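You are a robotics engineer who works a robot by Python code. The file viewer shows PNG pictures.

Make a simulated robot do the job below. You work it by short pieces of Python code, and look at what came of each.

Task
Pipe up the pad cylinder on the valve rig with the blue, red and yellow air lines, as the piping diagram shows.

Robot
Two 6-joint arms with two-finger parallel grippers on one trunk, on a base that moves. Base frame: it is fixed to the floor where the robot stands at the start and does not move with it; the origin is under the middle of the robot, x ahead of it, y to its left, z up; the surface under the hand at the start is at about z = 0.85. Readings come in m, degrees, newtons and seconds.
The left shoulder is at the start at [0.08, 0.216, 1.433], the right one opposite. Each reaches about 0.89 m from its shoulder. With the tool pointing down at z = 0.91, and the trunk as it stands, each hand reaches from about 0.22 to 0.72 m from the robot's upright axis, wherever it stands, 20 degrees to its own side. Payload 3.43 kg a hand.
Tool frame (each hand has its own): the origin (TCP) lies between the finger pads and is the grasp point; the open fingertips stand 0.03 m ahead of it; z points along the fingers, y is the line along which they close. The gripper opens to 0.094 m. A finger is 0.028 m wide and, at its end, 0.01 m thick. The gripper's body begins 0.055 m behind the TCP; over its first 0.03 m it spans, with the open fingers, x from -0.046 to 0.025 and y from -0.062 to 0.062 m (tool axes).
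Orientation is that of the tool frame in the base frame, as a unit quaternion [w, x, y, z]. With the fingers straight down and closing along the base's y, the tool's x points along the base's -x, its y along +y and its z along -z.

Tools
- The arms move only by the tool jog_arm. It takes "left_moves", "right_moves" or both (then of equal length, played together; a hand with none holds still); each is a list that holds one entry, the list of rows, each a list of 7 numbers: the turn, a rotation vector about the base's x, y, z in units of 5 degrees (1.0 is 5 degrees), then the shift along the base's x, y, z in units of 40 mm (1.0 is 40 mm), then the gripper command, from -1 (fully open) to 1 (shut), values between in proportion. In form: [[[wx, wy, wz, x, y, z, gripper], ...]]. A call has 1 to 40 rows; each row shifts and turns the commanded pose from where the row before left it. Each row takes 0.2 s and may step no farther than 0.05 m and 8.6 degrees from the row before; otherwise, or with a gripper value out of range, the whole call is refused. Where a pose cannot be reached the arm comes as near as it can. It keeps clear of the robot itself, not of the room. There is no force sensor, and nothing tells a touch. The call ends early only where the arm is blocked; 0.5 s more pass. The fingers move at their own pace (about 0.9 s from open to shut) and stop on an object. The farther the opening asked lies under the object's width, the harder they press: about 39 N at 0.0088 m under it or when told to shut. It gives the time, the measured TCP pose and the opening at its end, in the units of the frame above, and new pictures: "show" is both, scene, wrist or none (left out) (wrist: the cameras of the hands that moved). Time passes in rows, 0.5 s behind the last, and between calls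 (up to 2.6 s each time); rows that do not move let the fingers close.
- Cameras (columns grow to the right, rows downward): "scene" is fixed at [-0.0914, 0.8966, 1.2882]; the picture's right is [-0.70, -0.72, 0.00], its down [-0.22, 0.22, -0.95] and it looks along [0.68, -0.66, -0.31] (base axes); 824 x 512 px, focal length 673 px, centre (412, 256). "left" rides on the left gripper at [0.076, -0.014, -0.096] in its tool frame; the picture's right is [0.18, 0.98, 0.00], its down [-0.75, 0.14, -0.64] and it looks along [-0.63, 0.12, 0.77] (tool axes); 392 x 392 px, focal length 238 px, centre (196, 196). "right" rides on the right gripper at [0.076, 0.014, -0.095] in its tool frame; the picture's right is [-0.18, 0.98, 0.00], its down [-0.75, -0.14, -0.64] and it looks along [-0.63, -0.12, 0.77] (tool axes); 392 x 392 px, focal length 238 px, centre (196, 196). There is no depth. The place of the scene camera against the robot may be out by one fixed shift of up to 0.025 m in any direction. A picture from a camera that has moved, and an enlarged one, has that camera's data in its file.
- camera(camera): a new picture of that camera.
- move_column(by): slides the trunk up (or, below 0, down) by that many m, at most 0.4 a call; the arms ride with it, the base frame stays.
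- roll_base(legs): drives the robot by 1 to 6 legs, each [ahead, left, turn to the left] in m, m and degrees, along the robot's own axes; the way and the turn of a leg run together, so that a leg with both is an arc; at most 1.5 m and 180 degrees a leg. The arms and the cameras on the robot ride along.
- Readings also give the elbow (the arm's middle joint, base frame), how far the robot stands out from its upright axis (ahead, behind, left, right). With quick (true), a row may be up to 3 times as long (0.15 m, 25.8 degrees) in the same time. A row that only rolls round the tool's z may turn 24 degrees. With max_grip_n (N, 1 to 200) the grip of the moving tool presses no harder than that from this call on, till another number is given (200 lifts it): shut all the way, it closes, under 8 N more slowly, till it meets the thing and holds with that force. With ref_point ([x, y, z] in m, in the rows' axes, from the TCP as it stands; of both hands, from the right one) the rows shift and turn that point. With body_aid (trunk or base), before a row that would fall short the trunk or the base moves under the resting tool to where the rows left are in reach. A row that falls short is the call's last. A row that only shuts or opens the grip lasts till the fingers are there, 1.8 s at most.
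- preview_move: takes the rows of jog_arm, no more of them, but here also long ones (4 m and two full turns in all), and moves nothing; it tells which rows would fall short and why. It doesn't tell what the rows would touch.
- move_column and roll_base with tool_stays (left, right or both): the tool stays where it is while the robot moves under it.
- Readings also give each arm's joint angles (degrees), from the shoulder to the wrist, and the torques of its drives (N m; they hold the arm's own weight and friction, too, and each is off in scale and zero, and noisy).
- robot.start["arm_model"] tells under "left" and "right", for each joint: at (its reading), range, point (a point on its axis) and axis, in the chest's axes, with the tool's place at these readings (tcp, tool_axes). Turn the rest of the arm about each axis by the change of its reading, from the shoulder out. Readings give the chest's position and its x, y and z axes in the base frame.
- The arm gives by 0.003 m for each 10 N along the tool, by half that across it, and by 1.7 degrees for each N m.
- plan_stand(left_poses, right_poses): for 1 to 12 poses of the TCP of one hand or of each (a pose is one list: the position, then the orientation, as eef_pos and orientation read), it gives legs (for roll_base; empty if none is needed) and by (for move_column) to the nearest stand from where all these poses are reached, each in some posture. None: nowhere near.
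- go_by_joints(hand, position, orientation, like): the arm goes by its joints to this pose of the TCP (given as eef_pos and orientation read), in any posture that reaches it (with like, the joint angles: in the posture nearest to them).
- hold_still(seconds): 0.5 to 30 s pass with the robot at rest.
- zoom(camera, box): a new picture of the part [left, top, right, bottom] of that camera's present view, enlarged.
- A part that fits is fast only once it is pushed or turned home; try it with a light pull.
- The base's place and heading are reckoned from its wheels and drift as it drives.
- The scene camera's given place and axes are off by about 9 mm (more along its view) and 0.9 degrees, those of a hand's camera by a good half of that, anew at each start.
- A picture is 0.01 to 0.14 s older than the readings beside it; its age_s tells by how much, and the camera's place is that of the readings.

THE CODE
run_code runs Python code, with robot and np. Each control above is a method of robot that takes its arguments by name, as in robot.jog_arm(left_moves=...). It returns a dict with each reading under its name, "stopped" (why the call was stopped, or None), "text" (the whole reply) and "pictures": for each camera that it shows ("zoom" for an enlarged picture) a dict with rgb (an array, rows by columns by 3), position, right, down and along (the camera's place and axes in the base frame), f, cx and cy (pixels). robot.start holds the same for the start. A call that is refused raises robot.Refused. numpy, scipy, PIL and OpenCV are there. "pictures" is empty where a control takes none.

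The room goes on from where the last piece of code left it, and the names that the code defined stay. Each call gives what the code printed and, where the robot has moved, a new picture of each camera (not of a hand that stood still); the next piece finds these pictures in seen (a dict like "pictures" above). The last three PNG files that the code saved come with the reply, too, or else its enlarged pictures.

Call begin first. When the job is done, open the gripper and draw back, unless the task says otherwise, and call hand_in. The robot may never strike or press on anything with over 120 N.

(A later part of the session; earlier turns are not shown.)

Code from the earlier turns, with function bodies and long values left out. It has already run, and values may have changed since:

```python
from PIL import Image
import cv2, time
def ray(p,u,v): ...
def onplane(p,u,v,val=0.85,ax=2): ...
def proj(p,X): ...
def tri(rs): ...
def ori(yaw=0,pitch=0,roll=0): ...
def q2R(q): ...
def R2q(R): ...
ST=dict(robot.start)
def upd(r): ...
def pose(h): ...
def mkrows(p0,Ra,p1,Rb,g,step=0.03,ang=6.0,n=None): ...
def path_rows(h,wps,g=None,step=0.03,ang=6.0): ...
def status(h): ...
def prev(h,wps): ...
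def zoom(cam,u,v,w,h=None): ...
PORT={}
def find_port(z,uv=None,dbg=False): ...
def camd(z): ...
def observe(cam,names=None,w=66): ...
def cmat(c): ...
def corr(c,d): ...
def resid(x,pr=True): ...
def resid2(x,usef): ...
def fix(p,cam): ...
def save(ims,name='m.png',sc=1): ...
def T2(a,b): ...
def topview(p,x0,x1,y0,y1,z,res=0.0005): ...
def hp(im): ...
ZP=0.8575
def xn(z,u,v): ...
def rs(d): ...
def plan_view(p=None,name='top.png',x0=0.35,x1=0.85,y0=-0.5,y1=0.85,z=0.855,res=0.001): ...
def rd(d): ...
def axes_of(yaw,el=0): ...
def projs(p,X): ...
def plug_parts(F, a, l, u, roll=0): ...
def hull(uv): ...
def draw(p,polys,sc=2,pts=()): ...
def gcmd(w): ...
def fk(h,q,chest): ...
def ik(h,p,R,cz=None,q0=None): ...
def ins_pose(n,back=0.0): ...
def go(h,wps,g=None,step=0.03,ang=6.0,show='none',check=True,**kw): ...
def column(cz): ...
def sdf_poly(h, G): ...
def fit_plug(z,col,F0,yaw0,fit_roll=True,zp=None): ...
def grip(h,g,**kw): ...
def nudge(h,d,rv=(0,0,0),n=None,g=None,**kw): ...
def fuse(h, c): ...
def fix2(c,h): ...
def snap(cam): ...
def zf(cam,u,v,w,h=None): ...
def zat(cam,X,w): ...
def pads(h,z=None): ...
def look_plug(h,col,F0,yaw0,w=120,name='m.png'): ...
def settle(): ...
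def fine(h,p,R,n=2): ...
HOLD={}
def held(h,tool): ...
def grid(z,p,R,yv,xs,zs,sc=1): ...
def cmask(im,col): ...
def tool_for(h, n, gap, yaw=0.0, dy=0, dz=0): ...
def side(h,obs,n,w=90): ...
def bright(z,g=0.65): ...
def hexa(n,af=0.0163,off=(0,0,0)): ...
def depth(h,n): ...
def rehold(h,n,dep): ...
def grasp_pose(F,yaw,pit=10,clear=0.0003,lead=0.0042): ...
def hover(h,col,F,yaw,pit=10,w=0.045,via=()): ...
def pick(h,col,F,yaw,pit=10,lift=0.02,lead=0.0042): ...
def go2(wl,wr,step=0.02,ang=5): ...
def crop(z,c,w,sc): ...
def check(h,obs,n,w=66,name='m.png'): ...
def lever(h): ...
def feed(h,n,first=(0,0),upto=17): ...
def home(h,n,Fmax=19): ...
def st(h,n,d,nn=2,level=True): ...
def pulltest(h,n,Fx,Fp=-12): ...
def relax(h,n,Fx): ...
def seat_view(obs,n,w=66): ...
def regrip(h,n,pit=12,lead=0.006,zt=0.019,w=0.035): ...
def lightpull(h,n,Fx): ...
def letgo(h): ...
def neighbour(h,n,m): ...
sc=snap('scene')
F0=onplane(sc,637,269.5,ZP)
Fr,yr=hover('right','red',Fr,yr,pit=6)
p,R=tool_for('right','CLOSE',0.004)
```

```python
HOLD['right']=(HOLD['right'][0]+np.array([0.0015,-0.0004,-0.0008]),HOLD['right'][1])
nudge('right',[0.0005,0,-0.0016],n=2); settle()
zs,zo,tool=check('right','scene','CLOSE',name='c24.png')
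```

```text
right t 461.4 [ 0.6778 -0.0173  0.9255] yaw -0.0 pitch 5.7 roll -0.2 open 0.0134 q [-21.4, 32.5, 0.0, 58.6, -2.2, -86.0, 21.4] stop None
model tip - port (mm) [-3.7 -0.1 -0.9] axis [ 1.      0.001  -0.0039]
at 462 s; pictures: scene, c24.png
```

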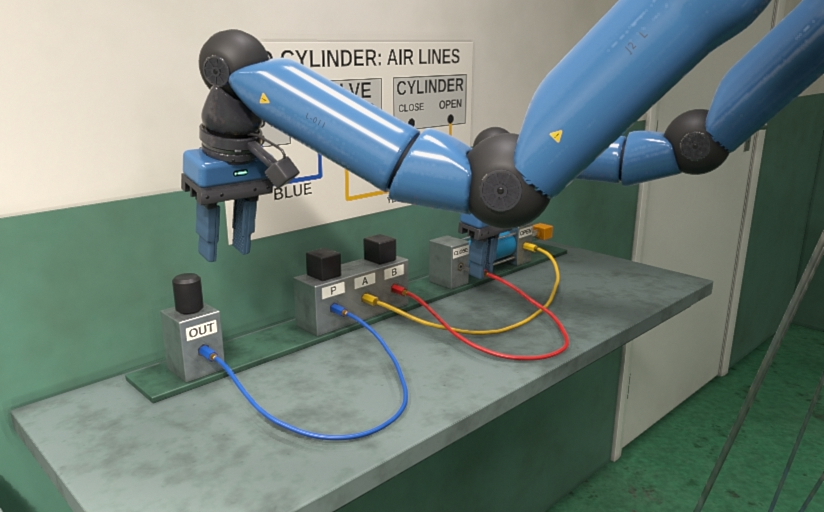

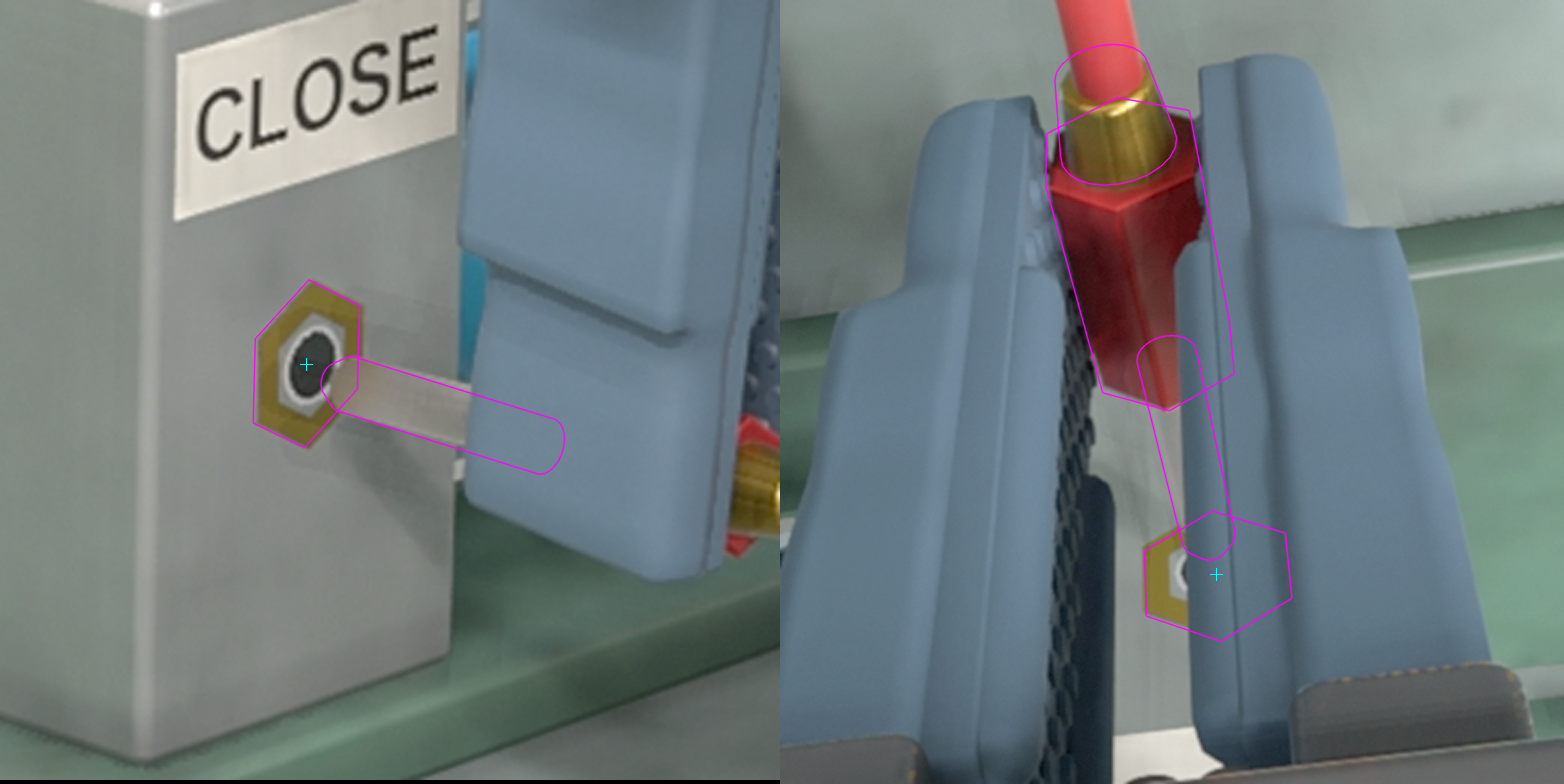

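```python
dd,Fx=feed('right','CLOSE',(0.0,0.0002))
if dd[0]>15:
    dd,Fx=home('right','CLOSE',18)
    im0,im1=lightpull('right','CLOSE',Fx)
    save([im0,im1],'c25.png',1.5)
else: zs,zo,tool=check('right','scene','CLOSE',name='c25.png')
```

```text
lever 0.2136183976636123
  step [5.  0.  0.2] depth [-0.2  0.4 -0.2] el -0.3 tq 24.25 0.1 0.07 F~ 0.3 open 0.0134 None
  step [4. 0. 0.] depth [ 4.  -0.  -0.2] el 0.1 tq 25.2 0.01 0.31 F~ 1.4 open 0.0134 None
  step [4. 0. 0.] depth [7.4 0.2 0.4] el 0.2 tq 26.98 0.18 0.29 F~ 1.3 open 0.0134 None
  step [4. 0. 0.] depth [10.4 -0.9  0.8] el 0.1 tq 28.52 0.02 0.56 F~ 2.6 open 0.0134 None
  step [4. 0. 0.] depth [12.2 -0.4 -0.3] el -0.2 tq 29.72 -0.03 1.21 F~ 5.6 open 0.0134 None
  step [4. 0. 0.] depth [17.3 -0.3 -0. ] el -0.1 tq 29.8 0.09 1.18 F~ 5.5 open 0.0134 None
  step [3. 0. 0.] depth [17.7  0.1 -0.7] el -0.3 tq 33.28 -0.21 2.06 F~ 9.6 open 0.0134 None
  step [3. 0. 0.] depth [17.1 -0.2 -0.1] el -0.5 tq 35.1 -0.64 2.65 F~ 12.3 open 0.0134 None
  step [3. 0. 0.] depth [20.7 -1.1  0.1] el -0.3 tq 36.85 -0.95 3.24 F~ 15.0 open 0.0134 None
  step [3. 0. 0.] depth [24.7 -0.2 -0.2] el 0.3 tq 35.87 -0.75 2.87 F~ 13.4 open 0.0134 None
  step [3. 0. 0.] depth [26.8  0.   0.9] el -0.1 tq 36.06 -0.83 2.87 F~ 13.3 open 0.0134 None
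  step [3. 0. 0.] depth [30.  -0.7  0.2] el -0.1 tq 36.84 -0.84 3.15 F~ 14.6 open 0.0134 None
  step [3. 0. 0.] depth [31.1 -0.5  0.4] el -0.2 tq 40.65 -1.08 3.78 F~ 17.5 open 0.0134 None
  step [3. 0. 0.] depth [30.   0.1 -0.8] el -0.6 tq 42.79 -1.34 4.46 F~ 20.6 open 0.0134 None
  step [-6.  0.  0.] depth [30.4 -0.2 -0. ] el 0.0 tq 35.95 -0.8 2.68 F~ 12.4 open 0.0134 None
  step [-6.  0.  0.] depth [30.9 -0.4 -0.7] el 0.6 tq 30.01 -0.26 1.03 F~ 4.8 open 0.0134 None
  step [-2.6  0.   0. ] depth [30.9 -0.2 -0.6] el 0.9 tq 26.57 0.25 -0.24 F~ -1.2 open 0.0134 None
  step [-1.5  0.   0. ] depth [30.7  0.3  0.1] el 0.2 tq 25.43 0.45 -0.25 F~ -1.2 open 0.0134 None
  step [-1.5  0.   0. ] depth [30.3  0.  -0.6] el 0.6 tq 23.29 0.83 -1.0 F~ -4.7 open 0.0134 None
light pull -4.7 N: depth 30.0 -> 30.3
  step [10.  0.  0.] depth [31.1 -1.1 -1.1] el -0.4 tq 34.21 -0.24 1.7 F~ 7.9 open 0.0134 None
  step [3. 0. 0.] depth [31.1 -0.7 -0.3] el -0.6 tq 37.28 -0.59 2.7 F~ 12.5 open 0.0134 None
  step [3. 0. 0.] depth [31.1 -0.7 -0.4] el -0.6 tq 39.81 -1.04 3.93 F~ 18.2 open 0.0134 None
  step [-6.  0.  0.] depth [31.2 -0.3 -1.3] el 0.1 tq 33.13 -0.68 2.12 F~ 9.8 open 0.0134 None
  step [-5.4  0.   0. ] depth [30.9 -0.4 -0.6] el 0.7 tq 28.03 0.19 0.36 F~ 1.6 open 0.0134 None
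at 480 s; pictures: scene, right, c25.png
```

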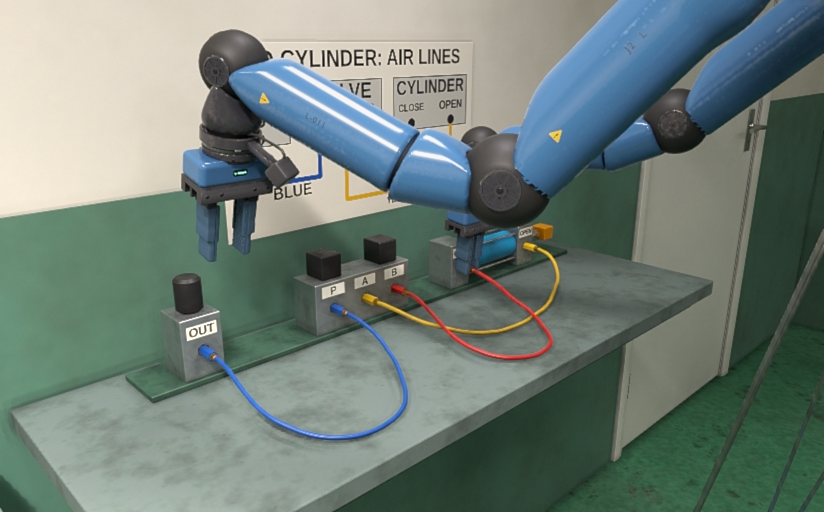

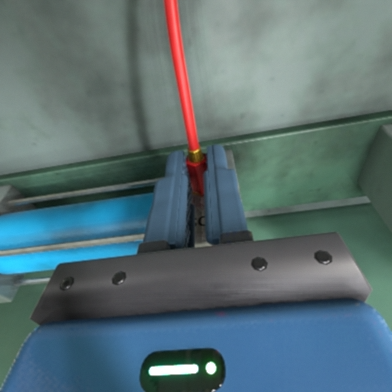

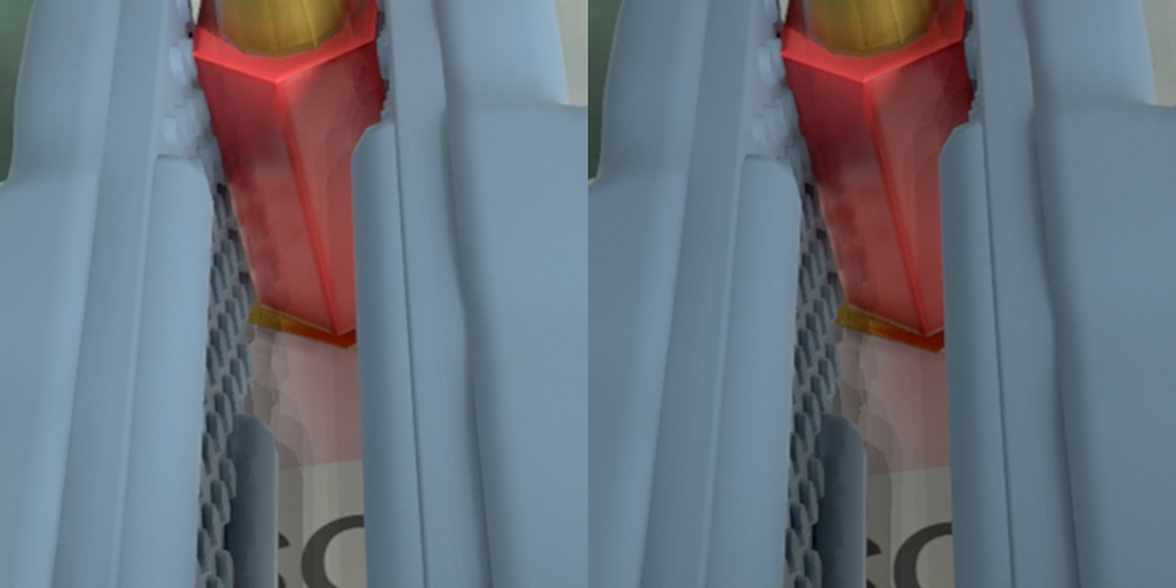

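```python
letgo('right')
def graze(h,n):
    z=zat(h,PORT[n]-np.array([0.012,0,0]),80); im=bright(z,0.8)['rgb'].copy()[::-1,::-1].copy(); cv2.putText(im,n,(8,26),0,0.9,(255,255,255),2); return im
G={}
go('right',[([0.67,-0.03,1.0],ori(40,10)),([0.68,-0.07,1.0],ori(80,10))],g=-1.0); G['CLOSE']=graze('right','CLOSE')
go('right',[([0.68,-0.27,1.0],ori(80,10))]); G['OPEN']=graze('right','OPEN')
go('right',[([0.60,-0.25,1.03],ori(20,20)),([0.56,-0.25,1.05],ori(0,25))])
go('left',[([0.66,0.46,1.04],ori(40,10)),([0.67,0.45,1.02],ori(75,10))],g=-1.0); G['OUT']=graze('left','OUT')
go('left',[([0.665,0.22,1.02],ori(75,10))]); G['P']=graze('left','P')
go('left',[([0.665,0.155,1.02],ori(75,10))]); G['A']=graze('left','A')
go('left',[([0.665,0.09,1.02],ori(75,10))]); G['B']=graze('left','B')
im=np.vstack([np.hstack([G[k] for k in ('OUT','P','A')]),np.hstack([G[k] for k in ('B','CLOSE','OPEN')])])
Image.fromarray(cv2.resize(im,None,fx=1.3,fy=1.3,interpolation=cv2.INTER_CUBIC)).save('all6.png')
```

```text
right t 481.2 [ 0.7117 -0.0173  0.9256] yaw -0.1 pitch 6.5 roll -0.3 open 0.0353 q [-20.4, 39.5, 0.0, 46.1, -2.7, -79.6, 20.8] stop None
right t 482.3 [ 0.7048 -0.0159  0.9463] yaw -0.1 pitch 6.5 roll -0.3 open 0.0353 q [-20.6, 37.1, 0.0, 54.0, -2.7, -85.2, 20.7] stop None
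right t 483.6 [ 0.6754 -0.0184  0.9905] yaw -0.1 pitch 6.7 roll -0.3 open 0.0353 q [-21.6, 31.6, 0.0, 71.5, -2.8, -97.1, 21.2] stop None
right t 486.8 [ 0.681  -0.0702  0.9993] yaw 80.2 pitch 10.1 roll 0.2 open 0.0941 q [-11.9, 30.9, 0.0, 74.2, 9.7, -101.5, -66.2] stop None
right t 488.7 [ 0.6782 -0.2693  0.9994] yaw 80.3 pitch 10.0 roll -0.0 open 0.0941 q [9.6, 29.8, 0.0, 75.9, 10.4, -105.3, -87.1] stop None
right t 492.3 [ 0.5609 -0.2483  1.0501] yaw -0.3 pitch 24.8 roll 0.1 open 0.0941 q [5.8, 1.1, 0.0, 123.9, 2.3, -100.3, -4.4] stop None
left t 495.2 [0.6726 0.4495 1.0187] yaw 74.8 pitch 9.9 roll 0.2 open 0.0939 q [21.2, 34.2, 0.0, 72.0, -8.2, -100.4, 51.8] stop None
left t 497.4 [0.6656 0.2185 1.0206] yaw 75.6 pitch 10.0 roll -0.1 open 0.0939 q [-3.6, 26.7, 0.0, 85.0, -10.3, -109.2, 75.4] stop None
left t 498.4 [0.6649 0.1545 1.0201] yaw 74.5 pitch 10.2 roll 0.0 open 0.0939 q [-10.8, 27.7, 0.0, 83.0, -10.7, -109.5, 81.5] stop None
left t 499.6 [0.6644 0.0896 1.0197] yaw 75.0 pitch 10.2 roll -0.3 open 0.0939 q [-17.7, 30.4, 0.0, 78.5, -10.7, -108.9, 89.2] stop None
at 500 s; pictures: scene, right, left, all6.png
```

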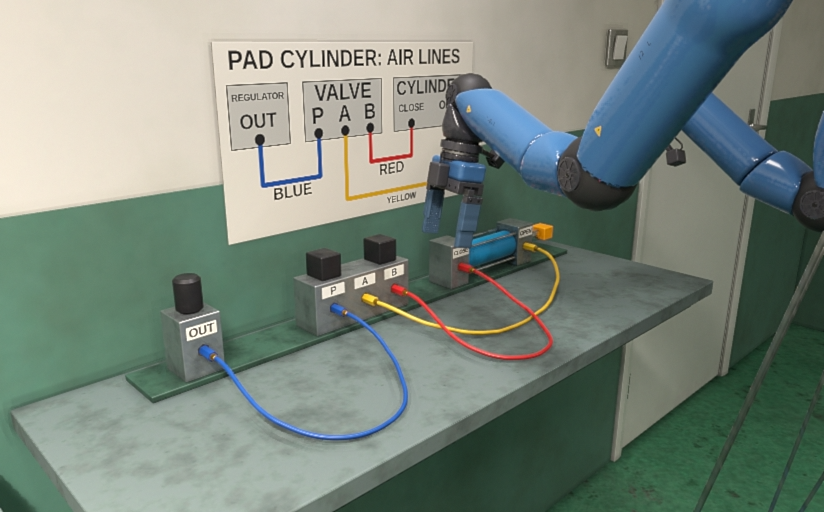

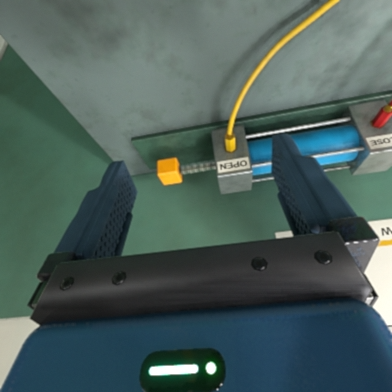

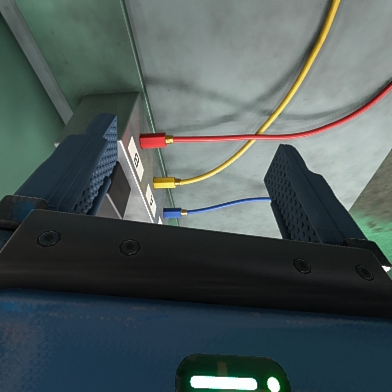

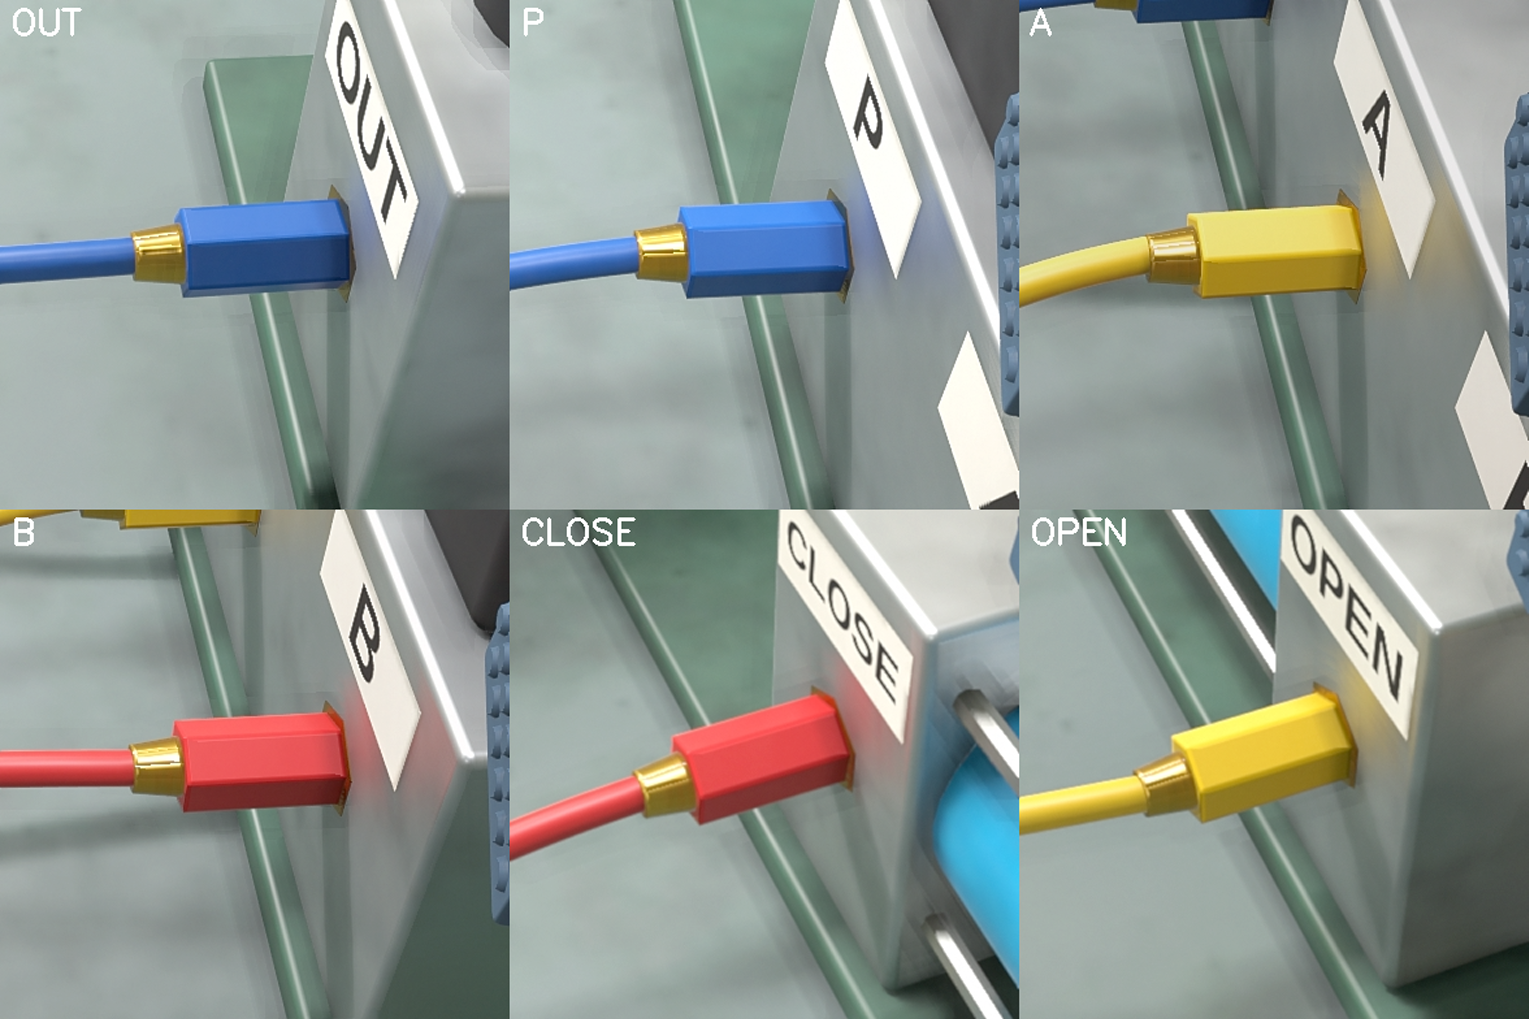

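```python
go('left',[([0.60,0.15,1.04],ori(30,20)),([0.50,0.22,1.06],ori(0,30))])
go('right',[([0.50,-0.25,1.06],ori(0,30))])
upd(robot.hold_still(seconds=8))
a=zoom('scene',330,320,380); b=zoom('scene',342,135,280)
print(ST['left_opening'],ST['right_opening'])
```

```text
left t 503.0 [0.498  0.2216 1.0597] yaw 0.6 pitch 29.7 roll 0.3 open 0.0939 q [1.0, -11.2, 0.0, 136.8, 0.2, -95.8, -0.6] stop None
right t 504.1 [ 0.4998 -0.2487  1.0627] yaw -0.0 pitch 30.1 roll -0.1 open 0.0941 q [7.6, -10.8, 0.0, 136.7, 3.7, -96.0, -6.2] stop None
0.0939 0.0941
at 512 s; pictures: scene, right, left, 1452_zoom.png, 1453_zoom.png
```

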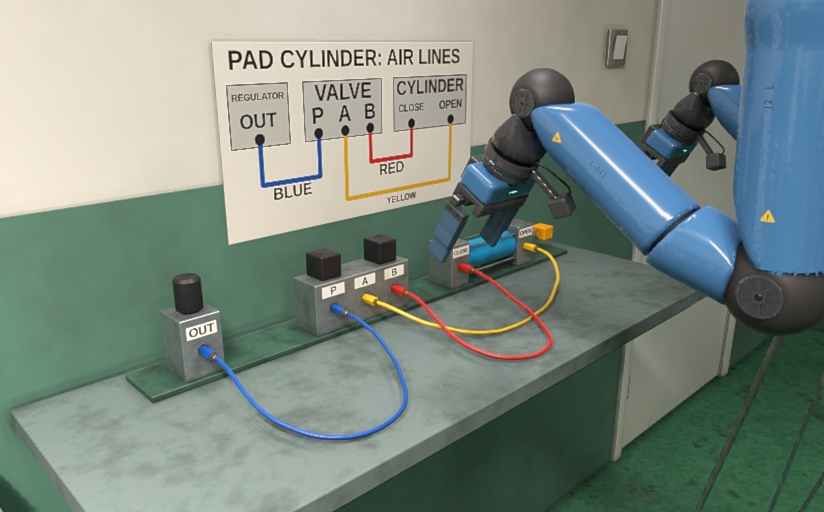

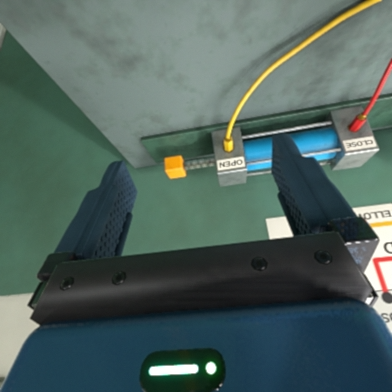

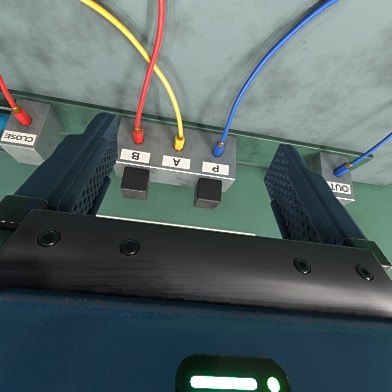

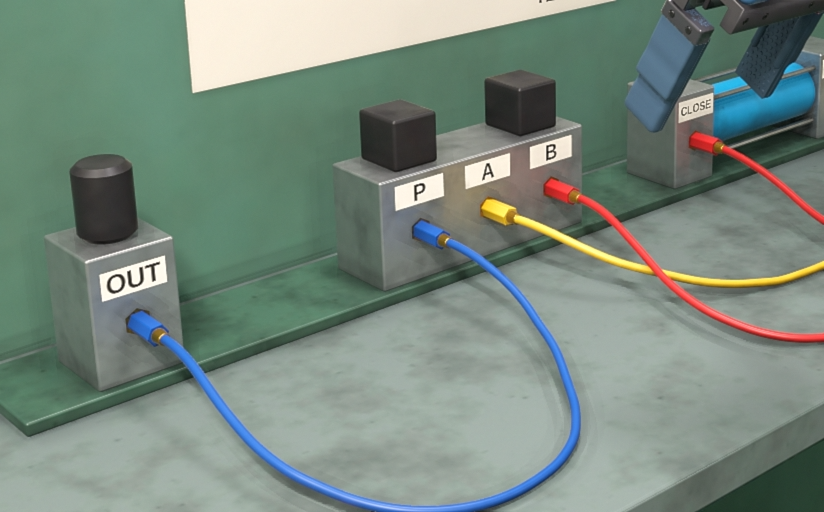

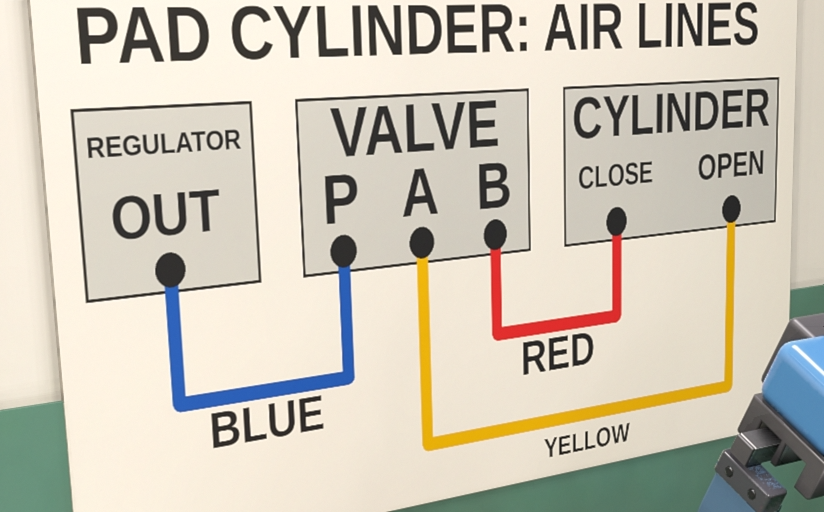

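Request:
hand_in()

```text
Handed in.
```

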